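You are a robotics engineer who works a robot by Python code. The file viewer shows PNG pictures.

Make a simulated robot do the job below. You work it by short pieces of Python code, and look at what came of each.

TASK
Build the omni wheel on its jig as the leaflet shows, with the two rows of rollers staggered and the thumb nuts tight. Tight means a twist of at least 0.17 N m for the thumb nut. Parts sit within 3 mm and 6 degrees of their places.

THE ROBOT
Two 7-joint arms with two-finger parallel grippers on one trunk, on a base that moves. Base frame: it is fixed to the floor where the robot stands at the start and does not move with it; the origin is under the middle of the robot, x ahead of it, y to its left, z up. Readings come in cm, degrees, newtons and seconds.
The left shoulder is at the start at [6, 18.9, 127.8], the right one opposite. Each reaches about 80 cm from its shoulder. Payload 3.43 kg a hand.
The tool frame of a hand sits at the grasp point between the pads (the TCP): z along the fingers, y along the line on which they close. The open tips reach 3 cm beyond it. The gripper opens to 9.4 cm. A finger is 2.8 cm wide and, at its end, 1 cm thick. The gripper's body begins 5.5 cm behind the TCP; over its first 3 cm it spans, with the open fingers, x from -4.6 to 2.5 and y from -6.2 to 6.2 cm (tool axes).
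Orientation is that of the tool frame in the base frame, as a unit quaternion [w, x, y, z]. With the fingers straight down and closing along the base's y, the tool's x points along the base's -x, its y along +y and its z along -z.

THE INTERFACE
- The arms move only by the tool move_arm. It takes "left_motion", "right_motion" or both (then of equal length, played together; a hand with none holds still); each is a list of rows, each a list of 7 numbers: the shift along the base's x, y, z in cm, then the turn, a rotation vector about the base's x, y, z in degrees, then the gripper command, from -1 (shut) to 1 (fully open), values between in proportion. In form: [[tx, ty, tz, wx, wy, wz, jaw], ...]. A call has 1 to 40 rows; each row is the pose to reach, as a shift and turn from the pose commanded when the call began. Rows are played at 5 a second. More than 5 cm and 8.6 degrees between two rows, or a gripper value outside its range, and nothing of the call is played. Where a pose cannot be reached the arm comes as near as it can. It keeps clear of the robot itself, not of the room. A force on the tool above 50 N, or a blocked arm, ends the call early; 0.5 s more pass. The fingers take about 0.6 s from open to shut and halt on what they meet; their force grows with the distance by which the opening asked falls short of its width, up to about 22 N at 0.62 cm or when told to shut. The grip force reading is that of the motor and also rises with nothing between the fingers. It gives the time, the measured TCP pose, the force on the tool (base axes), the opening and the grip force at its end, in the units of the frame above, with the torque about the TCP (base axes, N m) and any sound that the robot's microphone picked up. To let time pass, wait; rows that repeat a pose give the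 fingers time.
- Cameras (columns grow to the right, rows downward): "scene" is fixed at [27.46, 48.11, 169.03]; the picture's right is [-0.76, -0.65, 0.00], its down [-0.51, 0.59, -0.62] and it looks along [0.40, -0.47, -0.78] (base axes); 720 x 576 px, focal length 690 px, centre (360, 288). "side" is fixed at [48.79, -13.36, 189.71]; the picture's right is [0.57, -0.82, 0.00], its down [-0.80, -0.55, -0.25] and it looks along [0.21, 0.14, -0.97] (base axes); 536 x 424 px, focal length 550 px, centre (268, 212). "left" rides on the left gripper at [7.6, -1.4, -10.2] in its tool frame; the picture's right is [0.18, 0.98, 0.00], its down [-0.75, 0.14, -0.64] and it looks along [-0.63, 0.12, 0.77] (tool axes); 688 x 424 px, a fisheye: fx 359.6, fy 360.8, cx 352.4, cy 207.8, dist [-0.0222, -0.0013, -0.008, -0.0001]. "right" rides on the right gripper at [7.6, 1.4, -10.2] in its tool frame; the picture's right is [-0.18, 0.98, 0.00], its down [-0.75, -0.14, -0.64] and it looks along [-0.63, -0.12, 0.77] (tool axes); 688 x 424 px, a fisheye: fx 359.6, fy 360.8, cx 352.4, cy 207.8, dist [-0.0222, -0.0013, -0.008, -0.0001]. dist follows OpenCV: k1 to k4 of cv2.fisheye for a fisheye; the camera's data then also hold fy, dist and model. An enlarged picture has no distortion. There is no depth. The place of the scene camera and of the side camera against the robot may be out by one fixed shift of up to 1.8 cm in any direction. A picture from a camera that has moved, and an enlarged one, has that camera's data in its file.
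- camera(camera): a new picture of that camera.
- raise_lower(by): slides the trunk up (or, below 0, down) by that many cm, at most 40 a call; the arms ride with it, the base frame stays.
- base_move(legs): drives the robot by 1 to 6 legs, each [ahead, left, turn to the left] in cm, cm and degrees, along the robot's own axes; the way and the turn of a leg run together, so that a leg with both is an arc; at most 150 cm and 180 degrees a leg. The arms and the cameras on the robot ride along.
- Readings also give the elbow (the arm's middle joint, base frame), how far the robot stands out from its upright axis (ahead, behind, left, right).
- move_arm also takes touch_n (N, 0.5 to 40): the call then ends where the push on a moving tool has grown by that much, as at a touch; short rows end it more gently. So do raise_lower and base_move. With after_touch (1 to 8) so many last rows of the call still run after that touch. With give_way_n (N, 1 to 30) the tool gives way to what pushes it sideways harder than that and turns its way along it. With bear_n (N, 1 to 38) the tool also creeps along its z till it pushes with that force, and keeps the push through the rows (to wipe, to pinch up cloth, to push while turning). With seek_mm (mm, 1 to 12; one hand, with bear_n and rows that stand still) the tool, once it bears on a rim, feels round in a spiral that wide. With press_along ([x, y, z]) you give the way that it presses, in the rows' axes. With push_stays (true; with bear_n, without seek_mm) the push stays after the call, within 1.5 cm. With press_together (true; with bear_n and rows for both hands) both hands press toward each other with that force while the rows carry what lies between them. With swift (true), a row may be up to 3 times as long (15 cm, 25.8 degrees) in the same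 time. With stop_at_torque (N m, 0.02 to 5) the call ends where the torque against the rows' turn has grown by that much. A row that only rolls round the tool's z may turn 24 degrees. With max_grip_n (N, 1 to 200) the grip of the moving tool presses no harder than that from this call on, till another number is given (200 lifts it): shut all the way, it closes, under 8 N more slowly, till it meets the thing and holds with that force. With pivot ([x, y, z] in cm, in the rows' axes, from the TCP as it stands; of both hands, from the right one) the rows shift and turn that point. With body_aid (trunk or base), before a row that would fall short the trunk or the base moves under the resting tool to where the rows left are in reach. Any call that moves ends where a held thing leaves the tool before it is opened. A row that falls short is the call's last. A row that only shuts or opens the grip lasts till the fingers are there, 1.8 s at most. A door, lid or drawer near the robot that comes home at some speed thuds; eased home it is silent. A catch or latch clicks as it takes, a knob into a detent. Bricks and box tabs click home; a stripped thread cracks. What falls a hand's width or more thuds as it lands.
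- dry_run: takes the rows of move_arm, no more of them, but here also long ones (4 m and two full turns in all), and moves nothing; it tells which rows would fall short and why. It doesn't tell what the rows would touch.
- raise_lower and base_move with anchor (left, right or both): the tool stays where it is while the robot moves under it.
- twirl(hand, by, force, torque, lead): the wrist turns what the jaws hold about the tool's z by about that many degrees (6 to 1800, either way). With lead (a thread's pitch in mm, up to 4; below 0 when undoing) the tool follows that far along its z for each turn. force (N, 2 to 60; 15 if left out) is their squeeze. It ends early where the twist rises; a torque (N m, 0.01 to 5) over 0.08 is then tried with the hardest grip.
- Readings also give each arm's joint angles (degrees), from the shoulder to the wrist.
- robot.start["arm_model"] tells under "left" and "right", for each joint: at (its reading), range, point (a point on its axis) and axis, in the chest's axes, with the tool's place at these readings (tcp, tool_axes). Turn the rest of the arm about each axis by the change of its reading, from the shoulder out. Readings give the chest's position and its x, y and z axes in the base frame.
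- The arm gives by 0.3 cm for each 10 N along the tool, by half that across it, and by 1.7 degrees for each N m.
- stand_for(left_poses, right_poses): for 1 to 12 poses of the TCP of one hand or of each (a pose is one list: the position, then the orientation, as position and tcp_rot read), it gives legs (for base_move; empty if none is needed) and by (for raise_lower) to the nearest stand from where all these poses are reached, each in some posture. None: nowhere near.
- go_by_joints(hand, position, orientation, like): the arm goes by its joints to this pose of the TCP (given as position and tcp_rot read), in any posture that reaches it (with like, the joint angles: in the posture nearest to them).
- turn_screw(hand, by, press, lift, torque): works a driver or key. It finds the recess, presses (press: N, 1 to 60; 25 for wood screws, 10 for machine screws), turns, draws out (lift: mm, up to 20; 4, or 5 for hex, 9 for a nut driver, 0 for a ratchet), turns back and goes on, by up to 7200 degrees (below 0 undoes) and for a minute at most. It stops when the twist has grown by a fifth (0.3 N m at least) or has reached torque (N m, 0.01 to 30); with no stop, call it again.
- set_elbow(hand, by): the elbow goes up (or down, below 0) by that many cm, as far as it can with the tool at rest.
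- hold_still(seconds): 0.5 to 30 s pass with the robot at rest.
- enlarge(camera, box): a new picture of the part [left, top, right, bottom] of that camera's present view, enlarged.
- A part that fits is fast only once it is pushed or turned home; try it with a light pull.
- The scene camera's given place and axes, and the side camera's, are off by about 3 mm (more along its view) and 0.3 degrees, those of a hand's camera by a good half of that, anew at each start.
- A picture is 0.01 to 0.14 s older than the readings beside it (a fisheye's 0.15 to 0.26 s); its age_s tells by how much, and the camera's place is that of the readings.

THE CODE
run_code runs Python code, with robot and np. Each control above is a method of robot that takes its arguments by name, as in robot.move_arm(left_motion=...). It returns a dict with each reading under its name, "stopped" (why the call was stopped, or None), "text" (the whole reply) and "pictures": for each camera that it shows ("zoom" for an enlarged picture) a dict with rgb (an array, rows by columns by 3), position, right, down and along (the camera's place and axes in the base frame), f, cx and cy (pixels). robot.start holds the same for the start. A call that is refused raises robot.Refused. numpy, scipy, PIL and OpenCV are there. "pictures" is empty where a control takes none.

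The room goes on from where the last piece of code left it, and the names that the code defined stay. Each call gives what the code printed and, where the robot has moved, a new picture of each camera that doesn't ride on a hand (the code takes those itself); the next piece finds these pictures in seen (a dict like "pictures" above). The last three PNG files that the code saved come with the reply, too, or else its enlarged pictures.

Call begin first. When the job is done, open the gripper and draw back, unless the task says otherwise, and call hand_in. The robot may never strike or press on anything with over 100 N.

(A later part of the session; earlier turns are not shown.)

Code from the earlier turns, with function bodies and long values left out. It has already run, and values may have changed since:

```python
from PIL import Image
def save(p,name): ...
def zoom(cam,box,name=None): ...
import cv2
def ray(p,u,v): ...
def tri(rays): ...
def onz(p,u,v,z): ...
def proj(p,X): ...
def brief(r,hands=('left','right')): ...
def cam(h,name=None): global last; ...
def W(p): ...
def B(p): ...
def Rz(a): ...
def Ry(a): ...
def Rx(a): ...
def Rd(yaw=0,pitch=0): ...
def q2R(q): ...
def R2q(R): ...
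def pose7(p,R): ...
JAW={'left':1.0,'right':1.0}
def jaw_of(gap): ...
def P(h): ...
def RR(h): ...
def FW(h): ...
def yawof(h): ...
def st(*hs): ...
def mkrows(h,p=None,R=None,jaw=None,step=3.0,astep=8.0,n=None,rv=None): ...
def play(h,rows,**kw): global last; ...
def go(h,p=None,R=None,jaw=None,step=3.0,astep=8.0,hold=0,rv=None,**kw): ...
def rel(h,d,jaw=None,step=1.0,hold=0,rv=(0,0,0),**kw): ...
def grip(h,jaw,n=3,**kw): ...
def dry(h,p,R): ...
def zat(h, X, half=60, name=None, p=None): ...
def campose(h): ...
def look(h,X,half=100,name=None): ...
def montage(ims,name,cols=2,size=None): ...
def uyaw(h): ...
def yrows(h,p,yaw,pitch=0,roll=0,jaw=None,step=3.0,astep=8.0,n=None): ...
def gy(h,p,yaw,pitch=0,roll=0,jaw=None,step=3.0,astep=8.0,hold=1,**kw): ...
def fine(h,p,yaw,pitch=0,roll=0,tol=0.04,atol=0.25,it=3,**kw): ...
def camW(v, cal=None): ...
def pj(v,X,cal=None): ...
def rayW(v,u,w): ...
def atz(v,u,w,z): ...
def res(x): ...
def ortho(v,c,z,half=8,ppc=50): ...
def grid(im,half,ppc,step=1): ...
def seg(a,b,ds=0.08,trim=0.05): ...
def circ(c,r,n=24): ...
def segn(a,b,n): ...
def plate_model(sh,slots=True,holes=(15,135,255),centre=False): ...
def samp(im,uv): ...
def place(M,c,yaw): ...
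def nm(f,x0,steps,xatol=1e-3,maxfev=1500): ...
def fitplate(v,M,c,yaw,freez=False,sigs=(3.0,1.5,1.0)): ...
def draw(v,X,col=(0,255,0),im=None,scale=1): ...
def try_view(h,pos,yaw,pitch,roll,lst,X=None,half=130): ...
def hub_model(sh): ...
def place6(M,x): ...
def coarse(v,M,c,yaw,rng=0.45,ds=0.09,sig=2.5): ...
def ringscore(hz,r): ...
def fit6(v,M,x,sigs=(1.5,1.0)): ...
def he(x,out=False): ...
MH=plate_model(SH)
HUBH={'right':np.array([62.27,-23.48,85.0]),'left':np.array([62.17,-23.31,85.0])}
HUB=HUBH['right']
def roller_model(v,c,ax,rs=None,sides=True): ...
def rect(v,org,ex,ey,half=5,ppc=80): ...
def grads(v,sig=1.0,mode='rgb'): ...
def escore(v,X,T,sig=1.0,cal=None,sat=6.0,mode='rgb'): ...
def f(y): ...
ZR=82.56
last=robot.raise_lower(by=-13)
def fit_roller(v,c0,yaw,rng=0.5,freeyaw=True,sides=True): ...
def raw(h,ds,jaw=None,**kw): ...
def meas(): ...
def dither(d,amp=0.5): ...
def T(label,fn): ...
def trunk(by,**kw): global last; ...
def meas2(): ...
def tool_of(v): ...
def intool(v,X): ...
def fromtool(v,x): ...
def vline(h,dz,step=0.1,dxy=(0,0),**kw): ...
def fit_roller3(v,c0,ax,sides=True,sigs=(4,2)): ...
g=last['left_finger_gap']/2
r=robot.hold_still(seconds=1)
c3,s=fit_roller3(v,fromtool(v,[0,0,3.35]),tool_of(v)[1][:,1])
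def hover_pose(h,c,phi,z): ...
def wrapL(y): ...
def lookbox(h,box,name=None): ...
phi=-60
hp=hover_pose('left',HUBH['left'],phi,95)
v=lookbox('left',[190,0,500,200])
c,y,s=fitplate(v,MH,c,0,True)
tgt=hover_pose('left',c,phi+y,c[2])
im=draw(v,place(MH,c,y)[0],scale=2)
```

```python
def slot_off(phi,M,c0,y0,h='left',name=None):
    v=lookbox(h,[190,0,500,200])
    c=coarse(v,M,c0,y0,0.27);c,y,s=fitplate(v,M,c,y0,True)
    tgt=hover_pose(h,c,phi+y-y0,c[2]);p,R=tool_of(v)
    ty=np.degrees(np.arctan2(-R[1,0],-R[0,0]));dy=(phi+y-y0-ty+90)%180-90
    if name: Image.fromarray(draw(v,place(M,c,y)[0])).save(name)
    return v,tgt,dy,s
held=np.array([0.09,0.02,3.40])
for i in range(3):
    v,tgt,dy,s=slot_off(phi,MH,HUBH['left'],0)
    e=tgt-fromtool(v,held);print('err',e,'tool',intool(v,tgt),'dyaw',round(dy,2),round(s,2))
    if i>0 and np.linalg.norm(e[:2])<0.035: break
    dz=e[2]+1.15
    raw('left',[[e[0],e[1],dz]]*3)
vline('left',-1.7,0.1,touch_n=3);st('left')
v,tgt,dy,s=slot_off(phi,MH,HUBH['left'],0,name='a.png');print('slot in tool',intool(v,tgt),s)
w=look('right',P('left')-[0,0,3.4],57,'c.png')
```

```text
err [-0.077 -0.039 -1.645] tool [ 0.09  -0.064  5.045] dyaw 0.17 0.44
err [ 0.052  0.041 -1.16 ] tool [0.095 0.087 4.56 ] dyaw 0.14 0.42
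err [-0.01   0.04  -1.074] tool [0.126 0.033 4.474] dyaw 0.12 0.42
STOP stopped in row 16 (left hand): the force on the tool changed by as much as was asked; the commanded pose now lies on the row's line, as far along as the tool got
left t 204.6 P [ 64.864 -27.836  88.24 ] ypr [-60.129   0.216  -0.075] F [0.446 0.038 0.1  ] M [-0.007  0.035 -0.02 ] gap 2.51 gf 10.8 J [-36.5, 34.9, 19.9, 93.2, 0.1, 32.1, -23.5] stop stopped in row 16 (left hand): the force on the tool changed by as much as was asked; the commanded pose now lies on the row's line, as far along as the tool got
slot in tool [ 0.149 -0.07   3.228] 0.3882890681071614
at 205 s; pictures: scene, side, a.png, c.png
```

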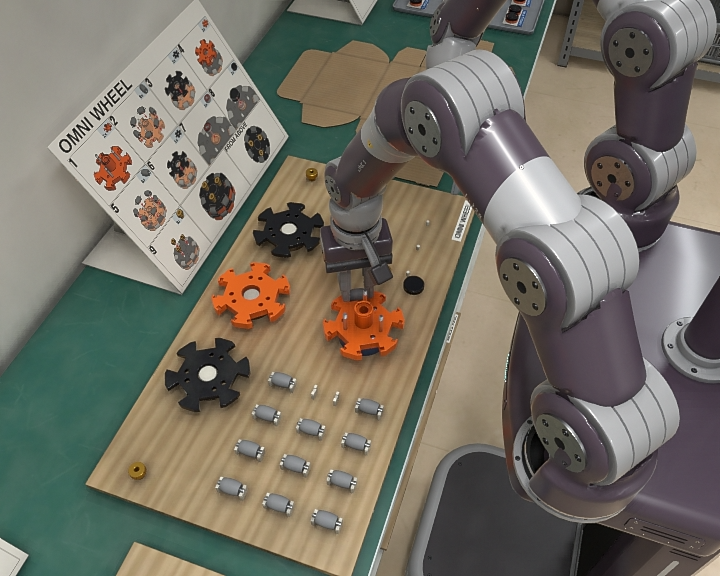

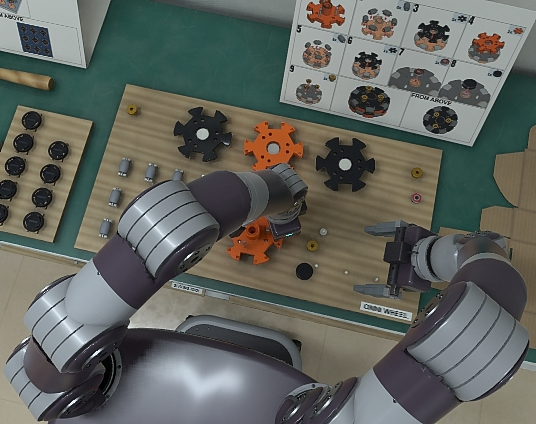

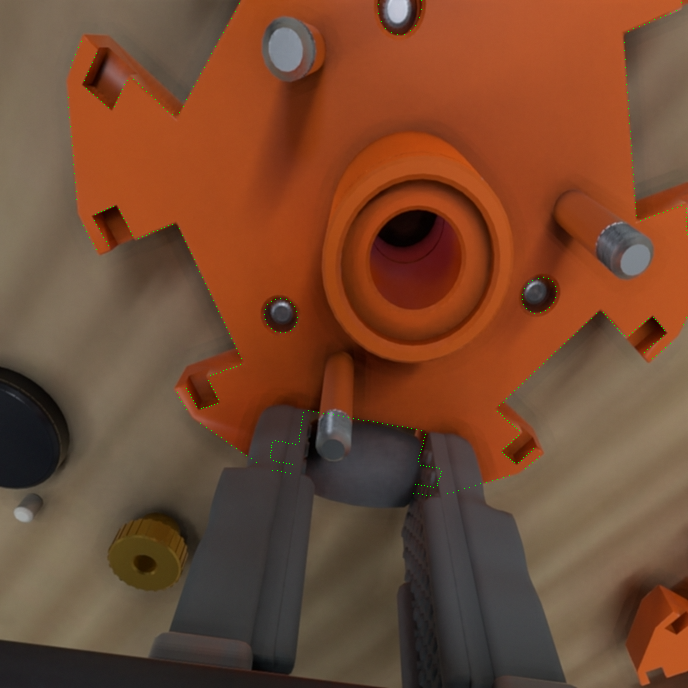

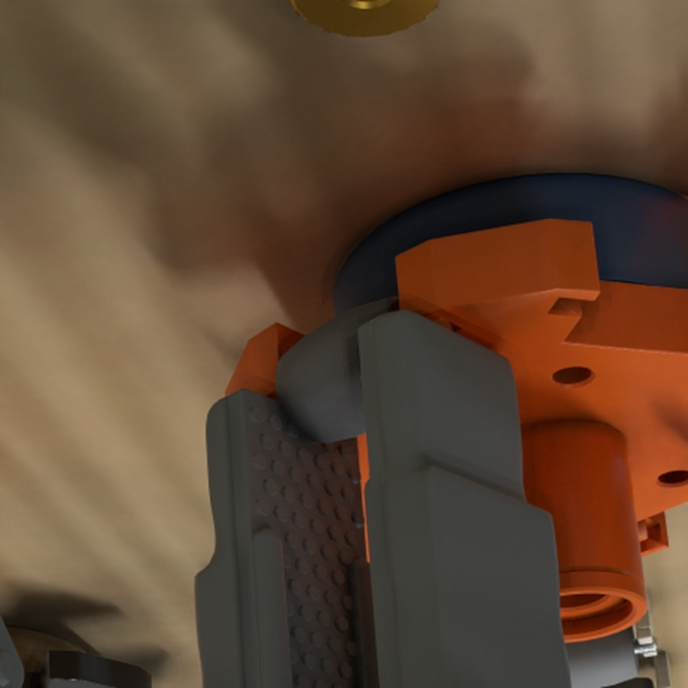

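```python
grip('left',jaw_of(3.2),n=4);st('left')
vline('left',1.0,0.25);raw('left',[[0,0,1.5],[0,0,3],[0,0,3]])
v,tgt,dy,s=slot_off(phi,MH,HUBH['left'],0)
z=look('left',tgt,60,'a.png')
w=look('right',tgt,57,'c.png')
ax=Rz(phi)@np.array([0,1,0])
c3,s=fit_roller3(z,tgt-[0,0,0.28],ax);print((c3-tgt)@Rz(phi),s)
```

```text
left t 205.8 P [ 64.818 -27.871  88.25 ] ypr [-60.129   0.325  -0.113] F [-0.111 -0.279 -0.3  ] M [-0.022 -0.002  0.03 ] gap 3.24 gf 0.0 J [-36.6, 34.9, 19.9, 93.2, 0.1, 32.3, -23.4] stop None
[ 0.105  0.035 -0.591] 0.31408998087839085
at 208 s; pictures: scene, side, a.png, c.png
```

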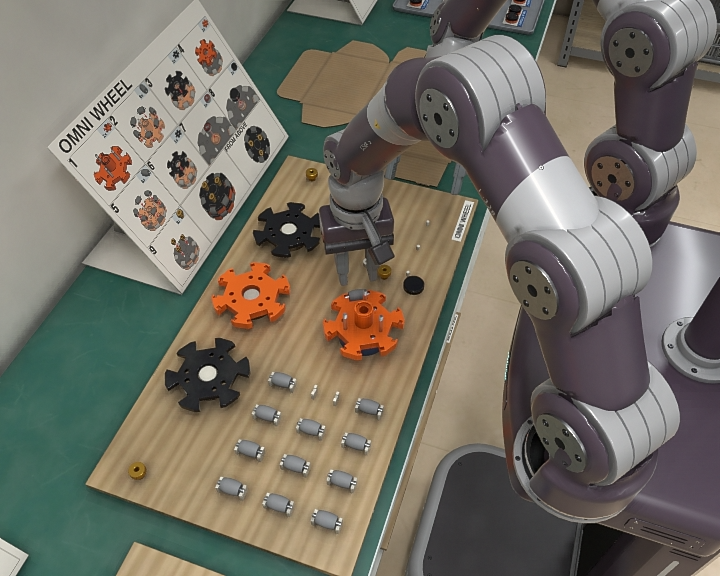

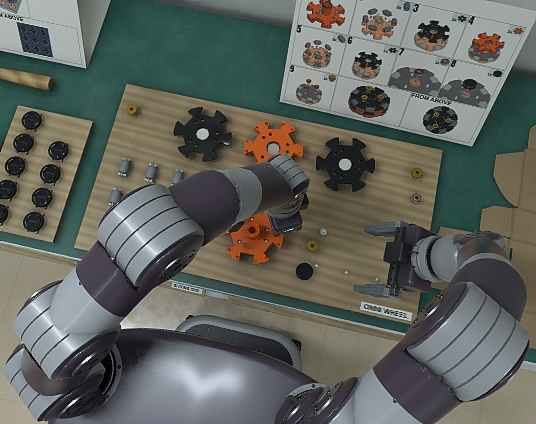

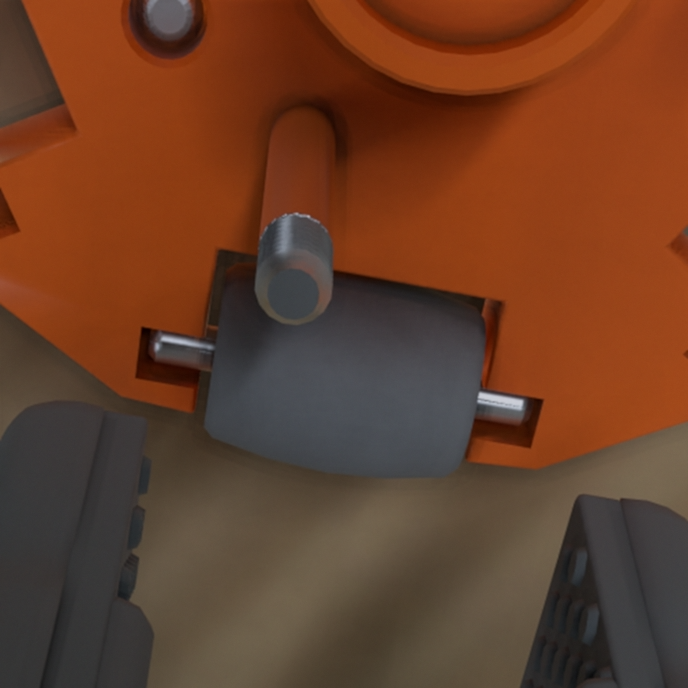

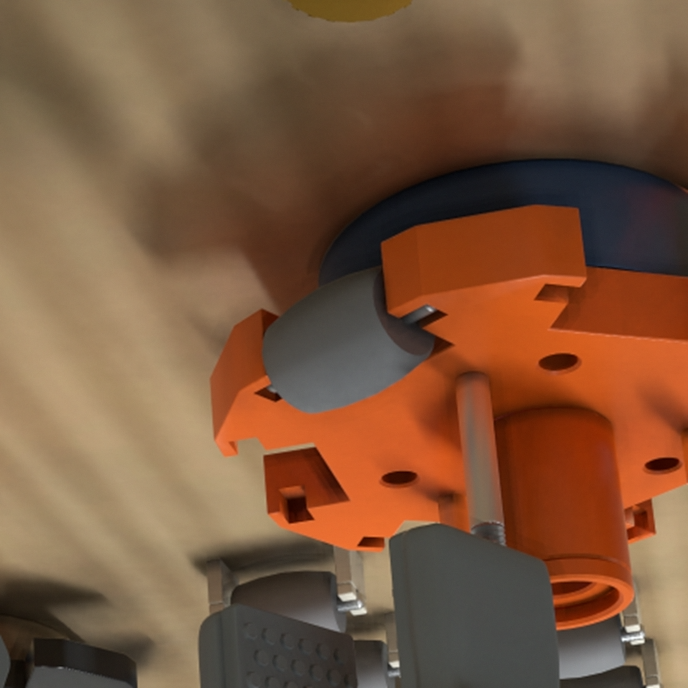

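```python
ZR=82.65
class Halt(Exception): pass
def safe(h,p,yaw,**kw):
    rows=yrows(h,p,yaw,kw.get('pitch',0),kw.get('roll',0))
    t=robot.dry_run(**{h+'_motion':rows[:40]})['text']
    if 'every row' not in t: raise Halt('reach: '+t[:300])
    gy(h,p,yaw,**kw)
    if last['stopped']: raise Halt('stopped')
def touch(h,dz,step=0.1,n=3,**kw):
    global last
    k=max(1,int(np.ceil(abs(dz)/step)));j=JAW[h]
    last=robot.move_arm(**{h+'_motion':[[0,0,float(dz*i/k),0,0,0,float(j)] for i in range(1,k+1)]},touch_n=n,**kw)
    s=last['stopped']
    if s and 'changed by as much' not in s: print('STOP',s)
    return bool(s)
def pick_roller(nt,ztravel=95):
    global held
    c0=np.array([nt[0],nt[1],ZR])
    safe('left',[nt[0],nt[1],ztravel],-90,jaw=jaw_of(3.2),hold=0)
    safe('left',[nt[0],nt[1],87],-90,step=2,hold=2)
    for i in range(4):
        v=look('left',c0,70);c,y,s=fit_roller(v,c0,0,0.5 if i==0 else 0.3,freeyaw=False);c0[:2]=c[:2]
        c3,s3=fit_roller3(v,c,[1,0,0])
        if abs(c3[2]-ZR)<0.3: c=(c+c3)/2
        e=c-tool_of(v)[0]
        if s<0.22: save(v,'a.png');raise Halt('poor roller fit %.2f'%s)
        if np.linalg.norm(e[:2])<0.07: break
        raw('left',[[e[0],e[1],0]]*3)
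    z0=P('left')[2]
    hit=touch('left',-1.6,0.1)
    if not hit or abs(P('left')[2]-86.05)>0.3: save(look('left',c0,70),'a.png');raise Halt('touch at %.2f'%P('left')[2])
    zt=P('left')[2]
    raw('left',[[0,0,0.03]]);grip('left',-1,n=4,max_grip_n=12)
    vline('left',1.5,0.3)
    v=look('left',P('left')-[0,0,3.4],70);R=tool_of(v)[1]
    y=np.array([0.05,0.03])
    for sig in (5,2): y,s=nm(lambda y:-escore(v,*roller_model(v,fromtool(v,[y[0],0.02,3.40]),R[:,1]+R[:,0]*y[1]*0),sig,mode='chroma',sat=15),y,[.01*sig,1e-6])
    c3,s3=fit_roller3(v,fromtool(v,[y[0],0.02,3.40]),R[:,1])
    held=np.array([y[0],0.0,3.40]);g=last['left_finger_gap']
    print('picked',c[:2],'touch z',zt,'gap',g,'held',held,round(s,2),'free',intool(v,c3))
    if abs(g-2.51)>0.12 or s<0.14 or abs(y[0])>0.3: save(v,'a.png');raise Halt('bad hold')
    safe('left',[nt[0],nt[1],ztravel],-90,hold=0)
    return v
def place_roller(phi,M,c0,y0,ztravel=95):
    yaw=wrapL(phi);hp=hover_pose('left',c0,phi,ztravel)
    safe('left',hp,yaw,hold=0)
    hp[2]=c0[2]+4.7
    safe('left',hp,yaw,step=1.5,hold=2)
    for attempt in range(3):
        for i in range(5):
            v,tgt,dy,s=slot_off(phi,M,c0,y0)
            if s<0.25: slot_off(phi,M,c0,y0,name='a.png');raise Halt('poor plate fit %.2f'%s)
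            e=tgt-fromtool(v,held)
            if i>0 and np.linalg.norm(e[:2])<0.05 and abs(dy)<0.7: break
            raw('left',[[e[0],e[1],e[2]+1.05 if i==0 else 0,0,0,dy if abs(dy)>0.5 else 0]]*3)
        hit=touch('left',e[2]-0.55,0.1)
        v,tgt,dy,s=slot_off(phi,M,c0,y0);t=intool(v,tgt)
        print('phi',phi,'iters',i,'hit',hit,'slot in tool',t,'dy',round(dy,2),'P',P('left'),'F',FW('left'))
        if t[2]<3.36: break
        vline('left',0.8,0.2)
    else: raise Halt('would not go in')
    grip('left',jaw_of(3.2),n=4)
    raw('left',[[0,0,z] for z in (0.25,0.5,1,2,3,4,4)])
    z=look('left',tgt,60)
    safe('left',[P('left')[0],P('left')[1],ztravel],yaw,hold=0)
    return z
vline('left',3,1.5)
va=pick_roller((70.4,-11.25))
za=place_roller(0,MH,HUBH['left'],0)
montage([va['rgb'],za['rgb']],'a.png',2)
```

```text
picked [ 70.392 -11.257] touch z 86.13 gap 2.53 held [0.048 0.    3.4  ] 0.18 free [-0.05   0.059  3.578]
phi 0 iters 2 hit False slot in tool [0.091 0.    3.01 ] dy -0.13 P [ 67.486 -23.358  87.97 ] F [ 1.078 -0.537 -0.7  ]
at 233 s; pictures: scene, side, a.png
```

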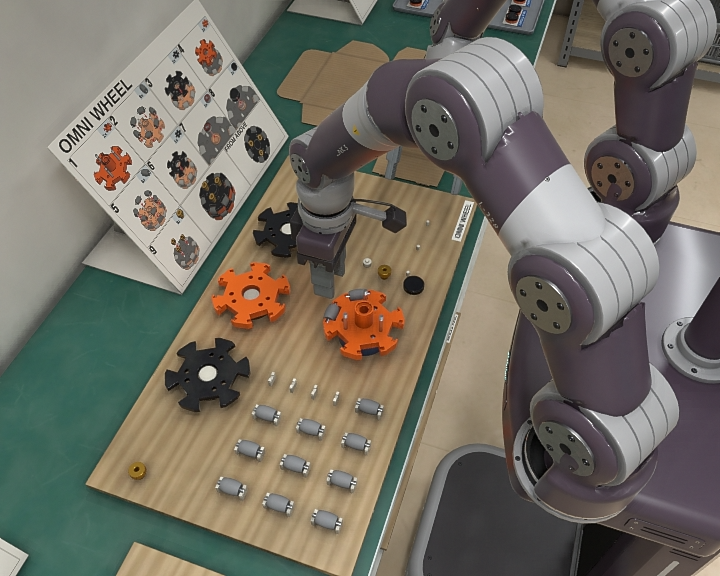

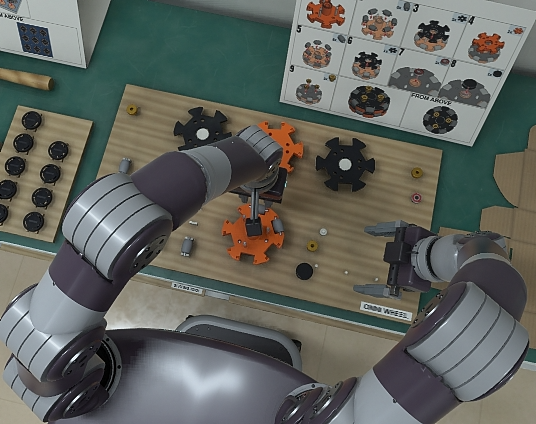

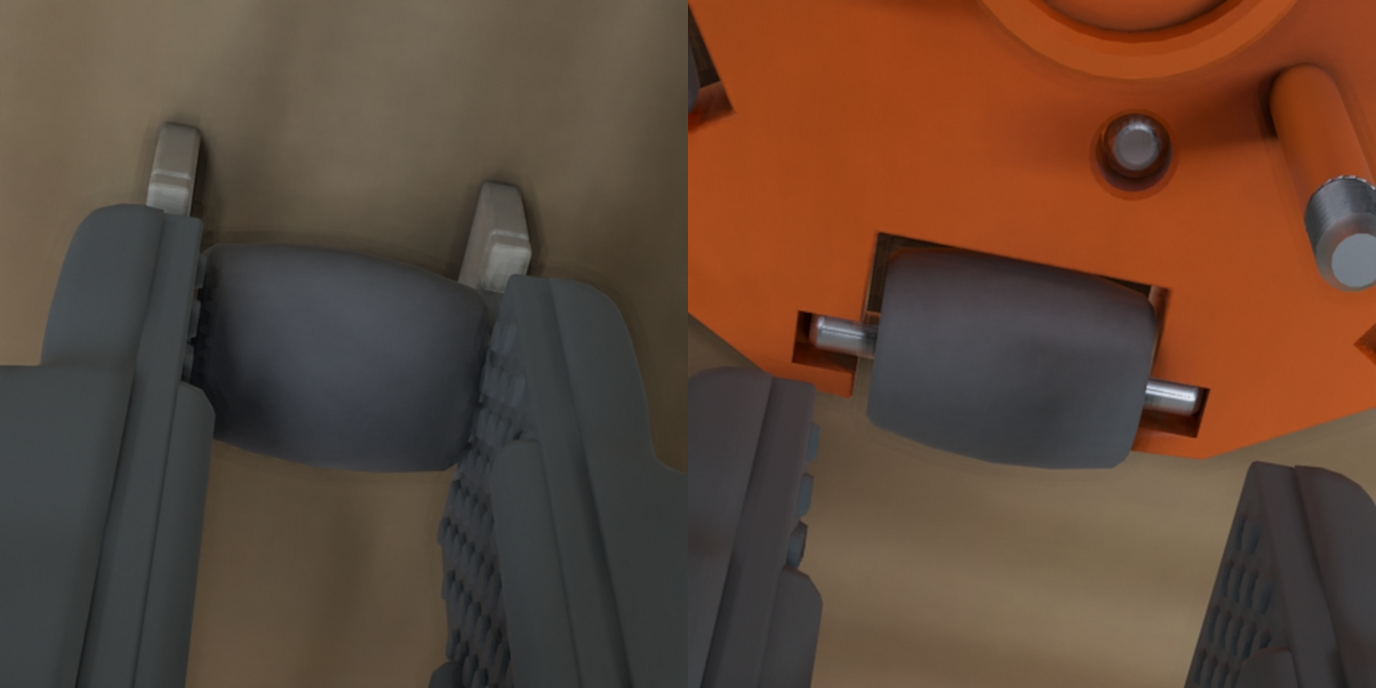

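```python
ims=[]
for nt,phi in (((57.2,-11.2),60),((70.4,-5.65),-120)):
    va=pick_roller(nt);za=place_roller(phi,MH,HUBH['left'],0);ims+=[za['rgb']]
    montage(ims,'a.png',2)
```

```text
picked [ 57.113 -11.256] touch z 86.01 gap 2.55 held [-0.023  0.     3.4  ] 0.18 free [-0.028  0.069  3.417]
phi 60 iters 2 hit True slot in tool [-0.036  0.009  3.388] dy 0.08 P [ 64.858 -19.008  88.4  ] F [0.223 0.019 0.3  ]
phi 60 iters 2 hit True slot in tool [0.031 0.021 3.106] dy 0.24 P [ 64.836 -19.01   88.17 ] F [ 0.76   0.558 -1.2  ]
picked [70.378 -5.711] touch z 86.16 gap 2.52 held [0.023 0.    3.4  ] 0.18 free [-0.054  0.053  3.535]
phi -120 iters 1 hit True slot in tool [0.182 0.025 2.975] dy -0.06 P [ 59.476 -27.963  88.02 ] F [-0.001  0.539  0.3  ]
at 292 s; pictures: scene, side, a.png
```

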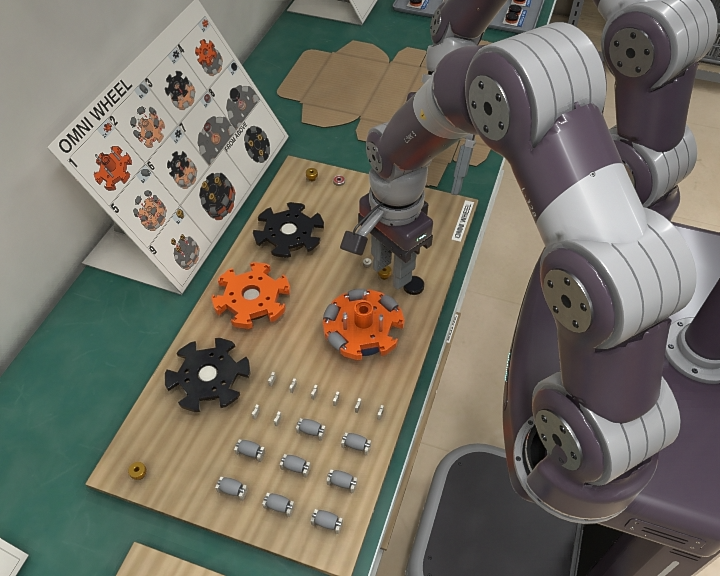

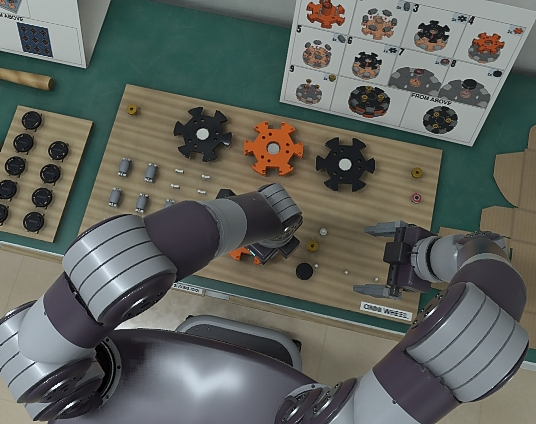

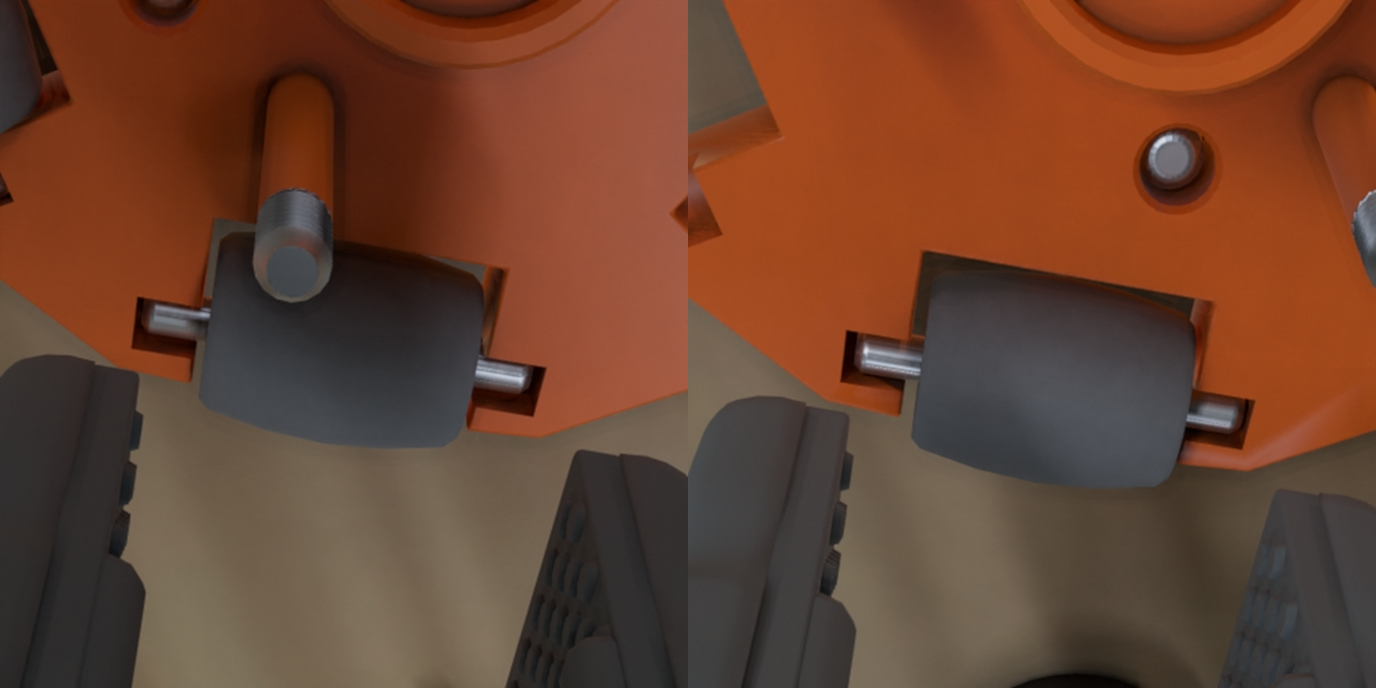

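```python
ims=[]
for nt,phi in (((63.8,-5.65),120),((57.15,-5.65),180)):
    va=pick_roller(nt);za=place_roller(phi,MH,HUBH['left'],0);ims+=[za['rgb']]
    montage(ims,'a.png',2)
safe('left',[65,-23.3,97],0,hold=2)
v=look('left',HUB,130,'b.png')
```

```text
picked [63.666 -5.595] touch z 86.06 gap 2.55 held [-0.067  0.     3.4  ] 0.18 free [-0.073  0.064  3.411]
Traceback (most recent call last):
  File "code36", line 4, in <module>
    va=pick_roller(nt);za=place_roller(phi,MH,HUBH['left'],0);ims+=[za['rgb']]
                          ~~~~~~~~~~~~^^^^^^^^^^^^^^^^^^^^^^^
  File "code34", line 48, in place_roller
    safe('left',hp,yaw,hold=0)
    ~~~~^^^^^^^^^^^^^^^^^^^^^^
  File "code34", line 8, in safe
    if 'every row' not in t: raise Halt('reach: '+t[:300])
                             ^^^^^^^^^^^^^^^^^^^^^^^^^^^^^
Halt: reach: left hand would fall short: row 24, 25, 26, 27 (row 24: joint 7 at its end (1 is at the shoulder); short by 0.1 cm and 61.0 degrees; another posture of the arm reaches the last pose; with body_aid the robot looks for a place from which the rows are in reach)
at 303 s; pictures: scene, side, 451_zoom.png, 453_zoom.png, 458_zoom.png
```

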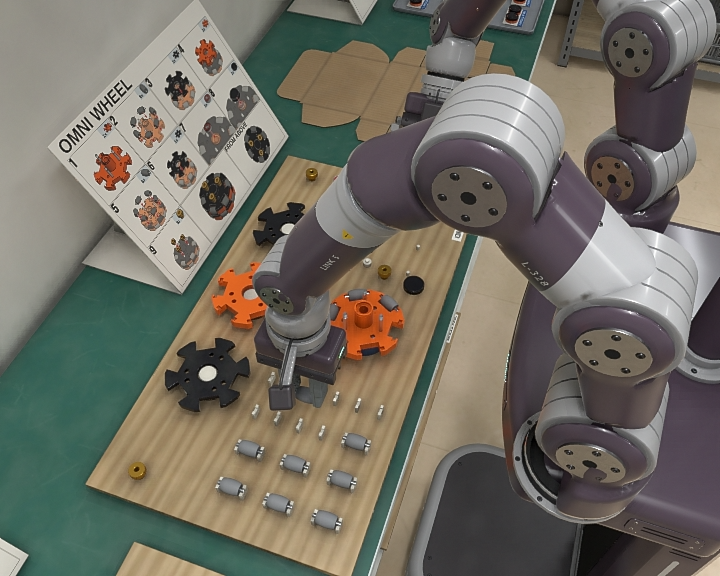

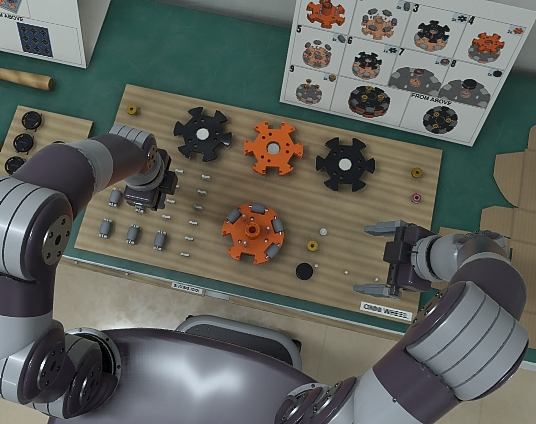

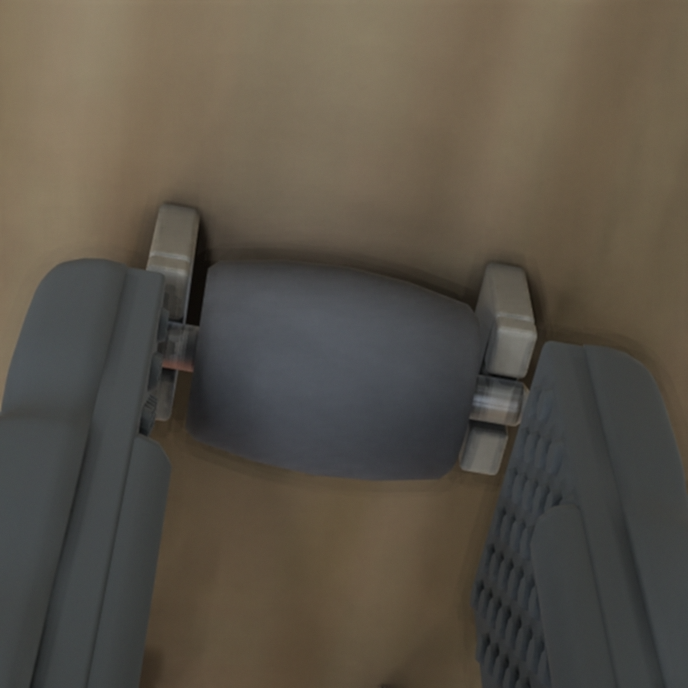

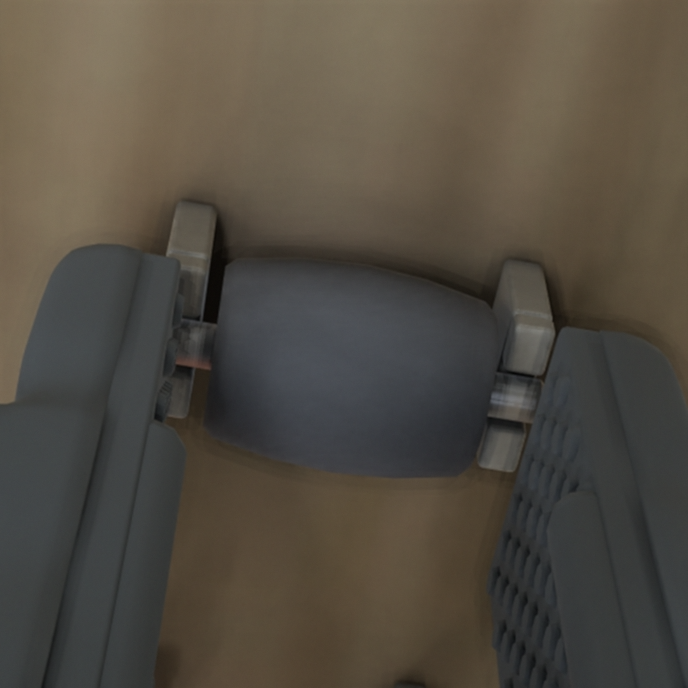

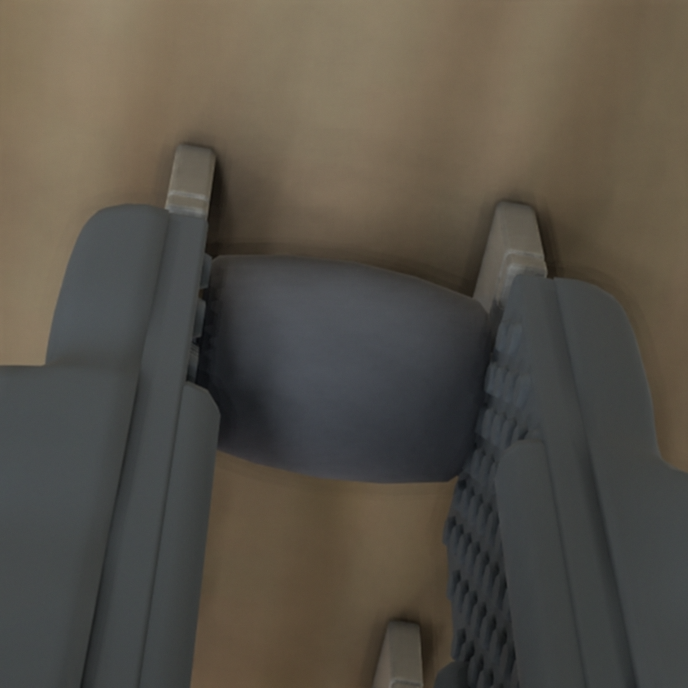

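```python
def safe(h,p,yaw,**kw):
    y0=uyaw(h)
    if abs(yaw-y0)>160:
        k2=dict(kw);k2['hold']=0
        safe(h,(P(h)+np.array(p,float))/2,(yaw+y0)/2,**k2)
    rows=yrows(h,p,yaw,kw.get('pitch',0),kw.get('roll',0))
    t=robot.dry_run(**{h+'_motion':rows[:40]})['text']
    if 'every row' not in t: raise Halt('reach: '+t[:300])
    gy(h,p,yaw,**kw)
    if last['stopped']: raise Halt('stopped')
ims=[place_roller(120,MH,HUBH['left'],0)['rgb']]
va=pick_roller((57.15,-5.65));ims.append(place_roller(180,MH,HUBH['left'],0)['rgb'])
montage(ims,'a.png',2)
safe('left',[65,-23.3,97],0,hold=2)
v=look('left',HUB,130,'b.png')
```

```text
phi 120 iters 2 hit True slot in tool [-0.011 -0.054  2.983] dy 0.18 P [ 59.744 -18.878  88.04 ] F [-0.52  -0.224 -0.9  ]
picked [57.037 -5.659] touch z 86.06 gap 2.53 held [0.082 0.    3.4  ] 0.18 free [ 0.094 -0.009  3.381]
phi 180 iters 1 hit True slot in tool [ 0.108 -0.046  3.389] dy 0.19 P [ 56.939 -23.466  88.34 ] F [ 0.317 -0.557  0.4  ]
phi 180 iters 3 hit True slot in tool [ 0.112 -0.041  3.363] dy -0.2 P [ 57.004 -23.492  88.35 ] F [-0.76  -0.558 -0.4  ]
phi 180 iters 2 hit True slot in tool [0.057 0.101 3.377] dy -0.03 P [ 57.083 -23.265  88.32 ] F [-0.262  0.965  1.8  ]
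Traceback (most recent call last):
  File "code37", line 13, in <module>
    va=pick_roller((57.15,-5.65));ims.append(place_roller(180,MH,HUBH['left'],0)['rgb'])
                                             ~~~~~~~~~~~~^^^^^^^^^^^^^^^^^^^^^^^
  File "code34", line 63, in place_roller
    else: raise Halt('would not go in')
          ^^^^^^^^^^^^^^^^^^^^^^^^^^^^^
Halt: would not go in
at 359 s; pictures: scene, side, 521_zoom.png, 523_zoom.png, 525_zoom.png
```

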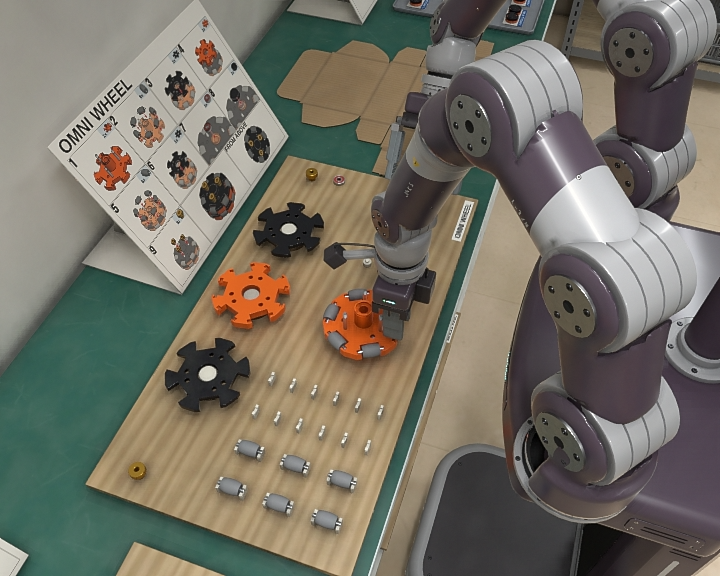

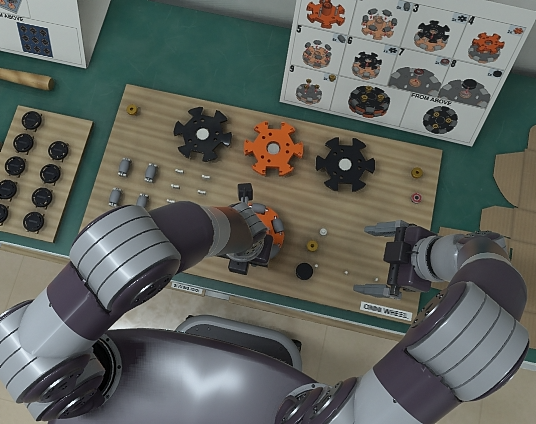

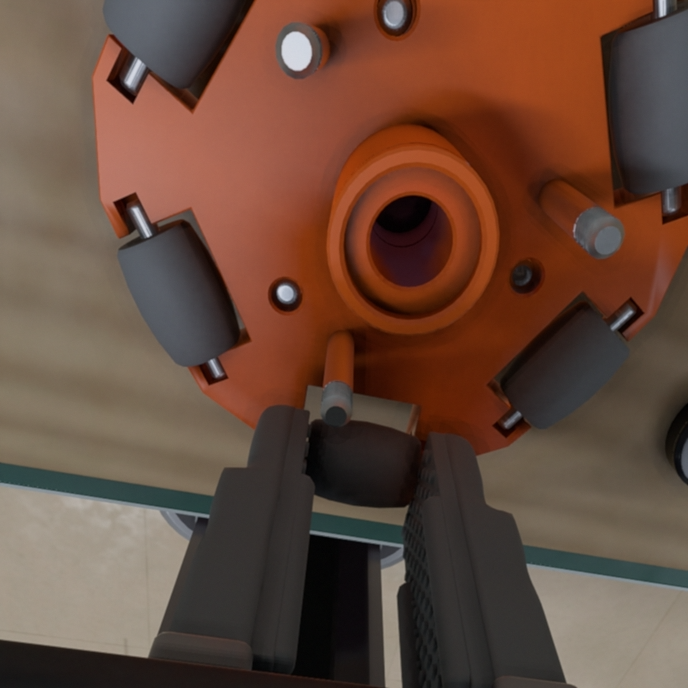

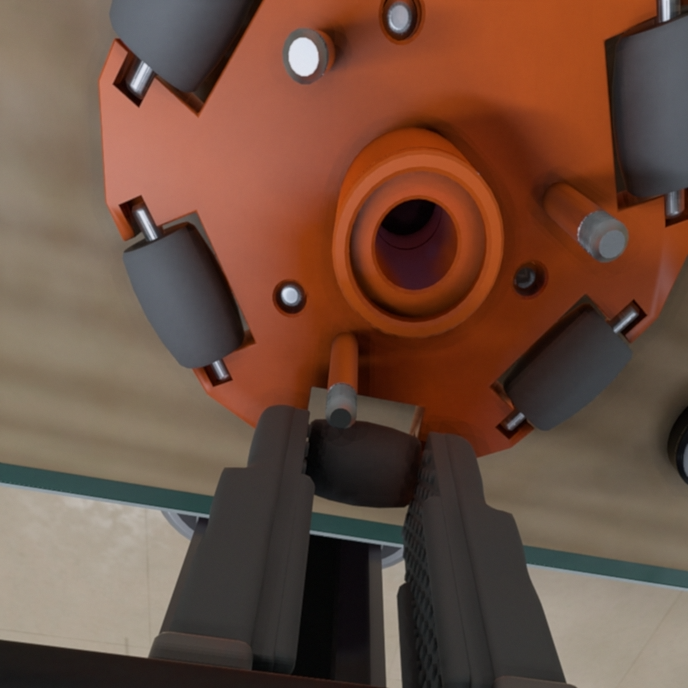

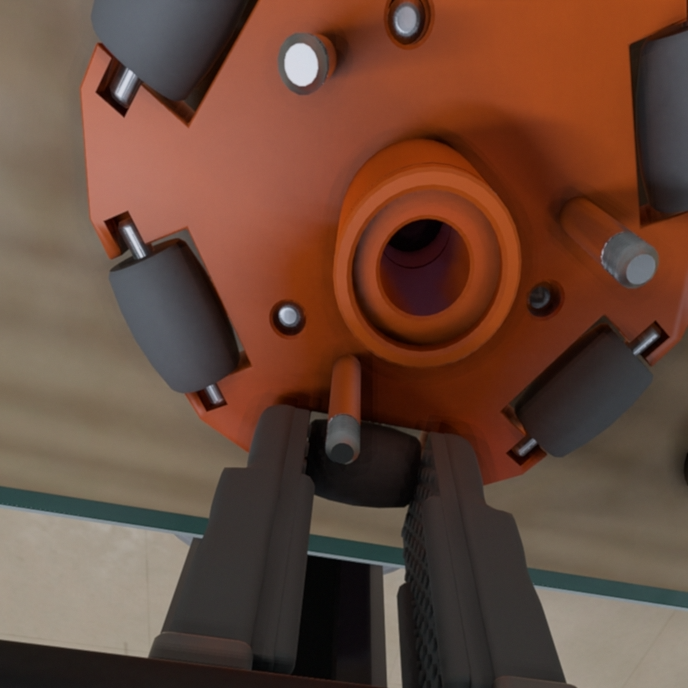

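```python
phi=180
v,tgt,dy,s=slot_off(phi,MH,HUBH['left'],0);e=tgt-fromtool(v,held);print(e)
raw('left',[[e[0],e[1],0]]*3)
hit=touch('left',e[2]-0.5,0.08,n=4)
r=robot.hold_still(seconds=1);print(hit,W(r['left_mean force']),W(r['left_moment']))
v,tgt,dy,s=slot_off(phi,MH,HUBH['left'],0);print(intool(v,tgt),P('left'))
w=look('right',P('left')-[0,0,2.5],57,'c.png')
```

```text
[-0.04  -0.114 -0.739]
True [0.085 0.106 0.22 ] [ 0.03  0.02 -0.04]
[ 0.062 -0.08   3.391] [ 57.061 -23.482  88.35 ]
at 364 s; pictures: scene, side, c.png
```

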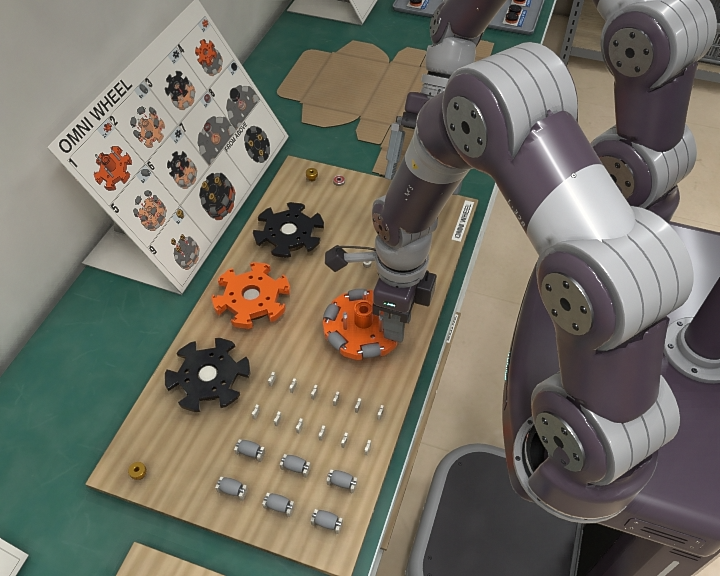

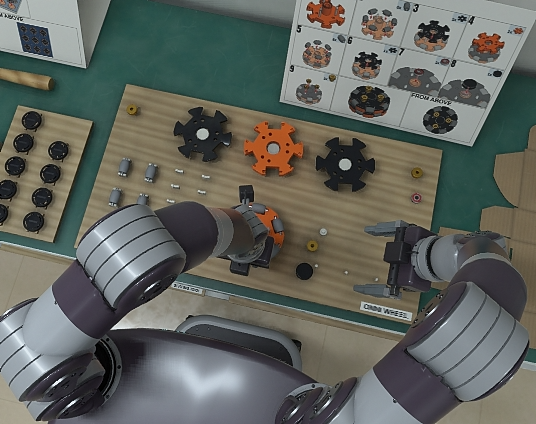

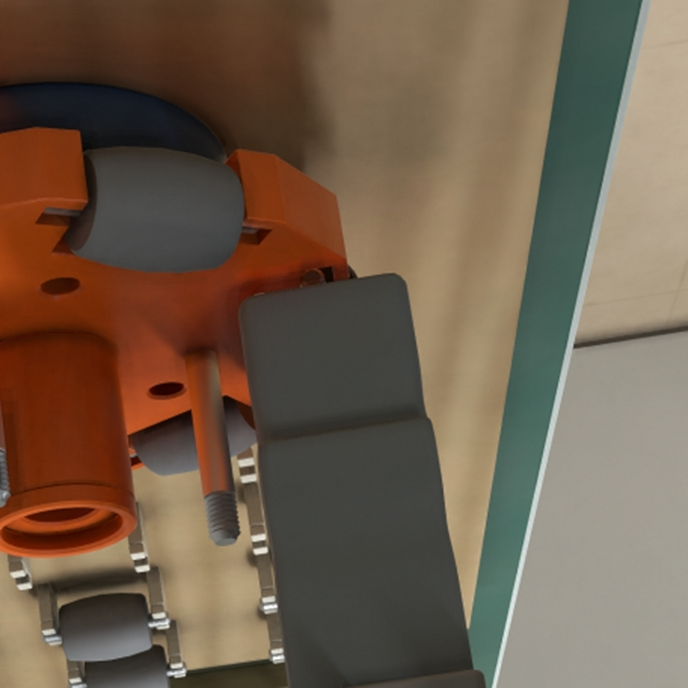

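```python
grip('left',jaw_of(3.2),n=4)
raw('left',[[0,0,z] for z in (0.25,0.5,1,2,3,4,4)])
z=look('left',tgt,60);ims.append(z['rgb']);montage(ims,'a.png',2)
safe('left',[P('left')[0],P('left')[1],97],-180,hold=0)
safe('left',[66,-23.3,97],0,hold=2)
v=look('left',HUB,130,'b.png')
w=look('right',HUB,80,'c.png')
```

```text
at 374 s; pictures: scene, side, a.png, b.png, c.png
```

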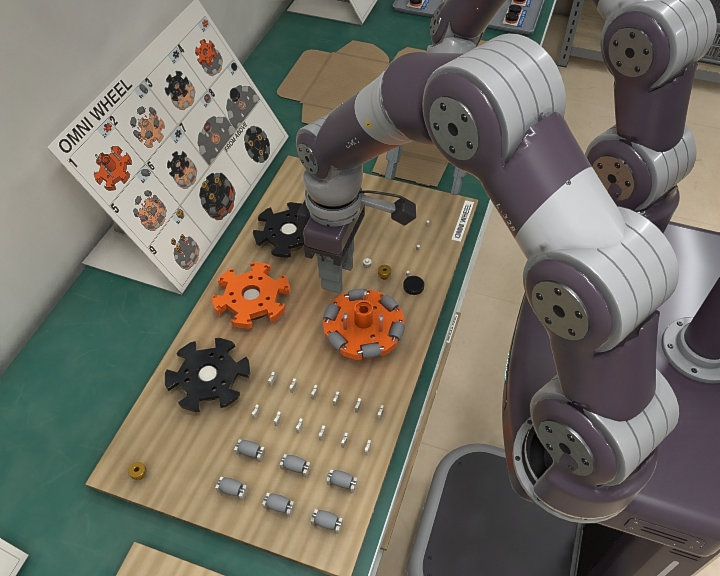

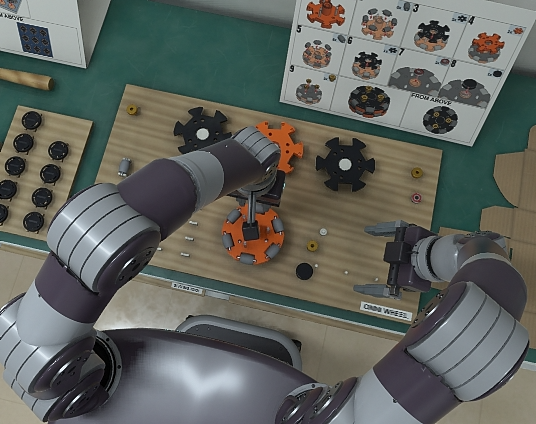

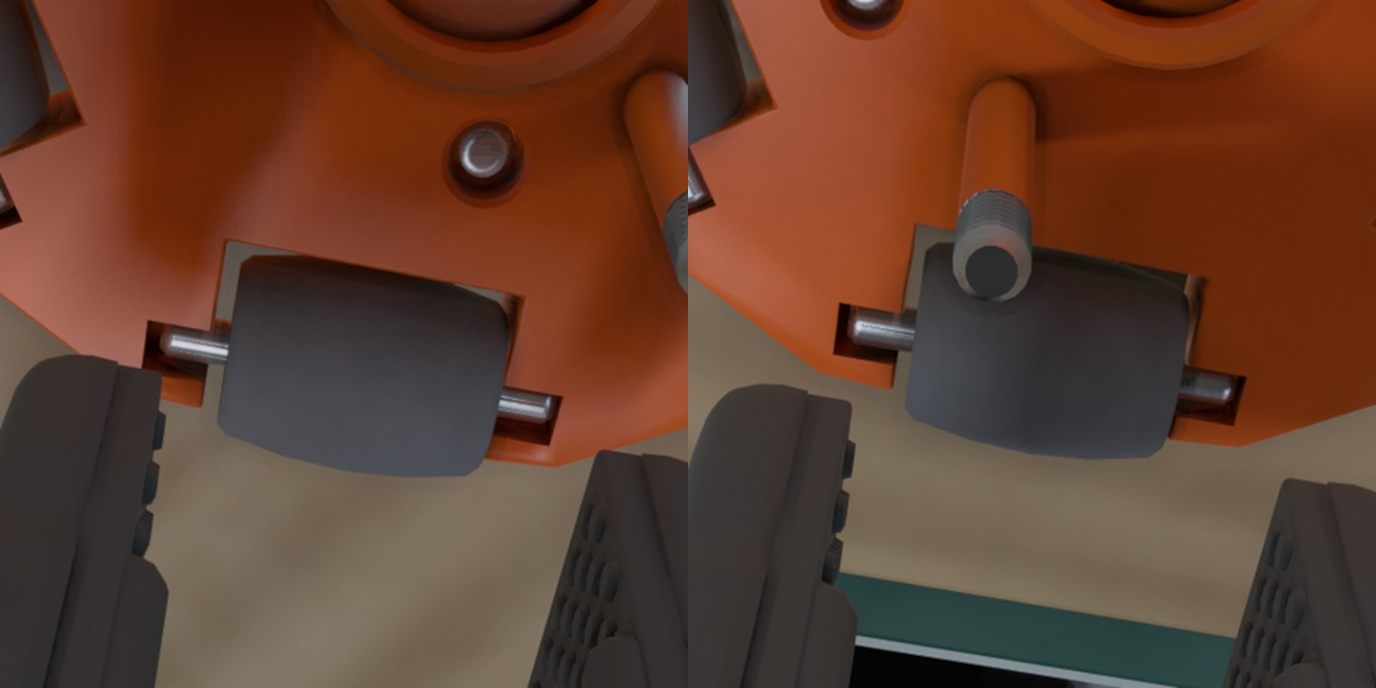

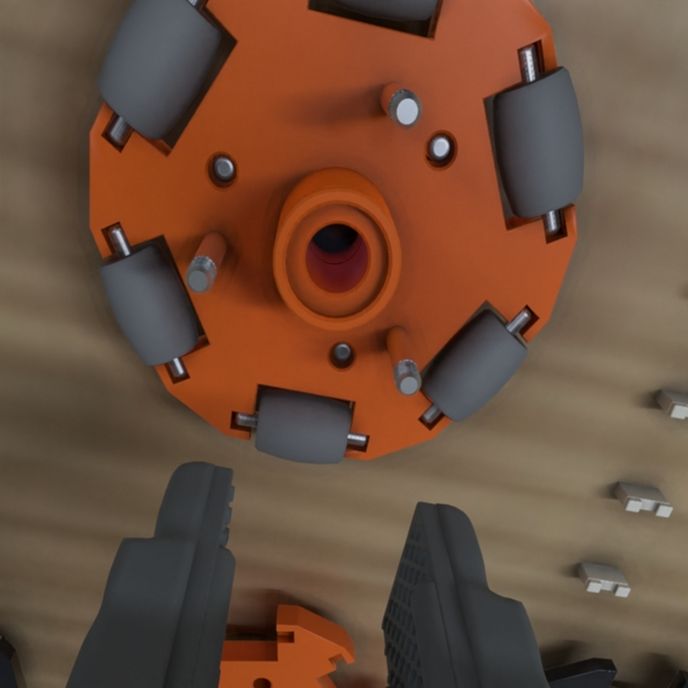

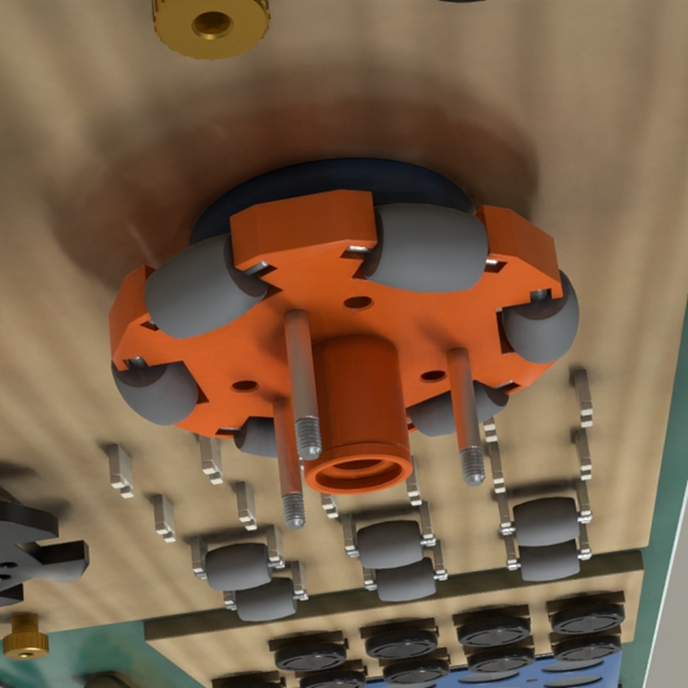

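```python
BL=np.array([80.75,-8.6,83.6])
vb=[]
safe('left',[70,-12,97],0,jaw=1.0,hold=0)
for pos,yaw,pitch in (([79.5,-8.6,93],0,0),([80.7,-7,93],-90,0),([74,-8.6,92],0,-20)):
    safe('left',pos,yaw,pitch=pitch,hold=2);vb.append(look('left',BL,130))
montage([v['rgb'] for v in vb],'a.png',2)
z=look('left',[96,-37,92],110,'b.png')
```

```text
at 382 s; pictures: scene, side, a.png, b.png
```

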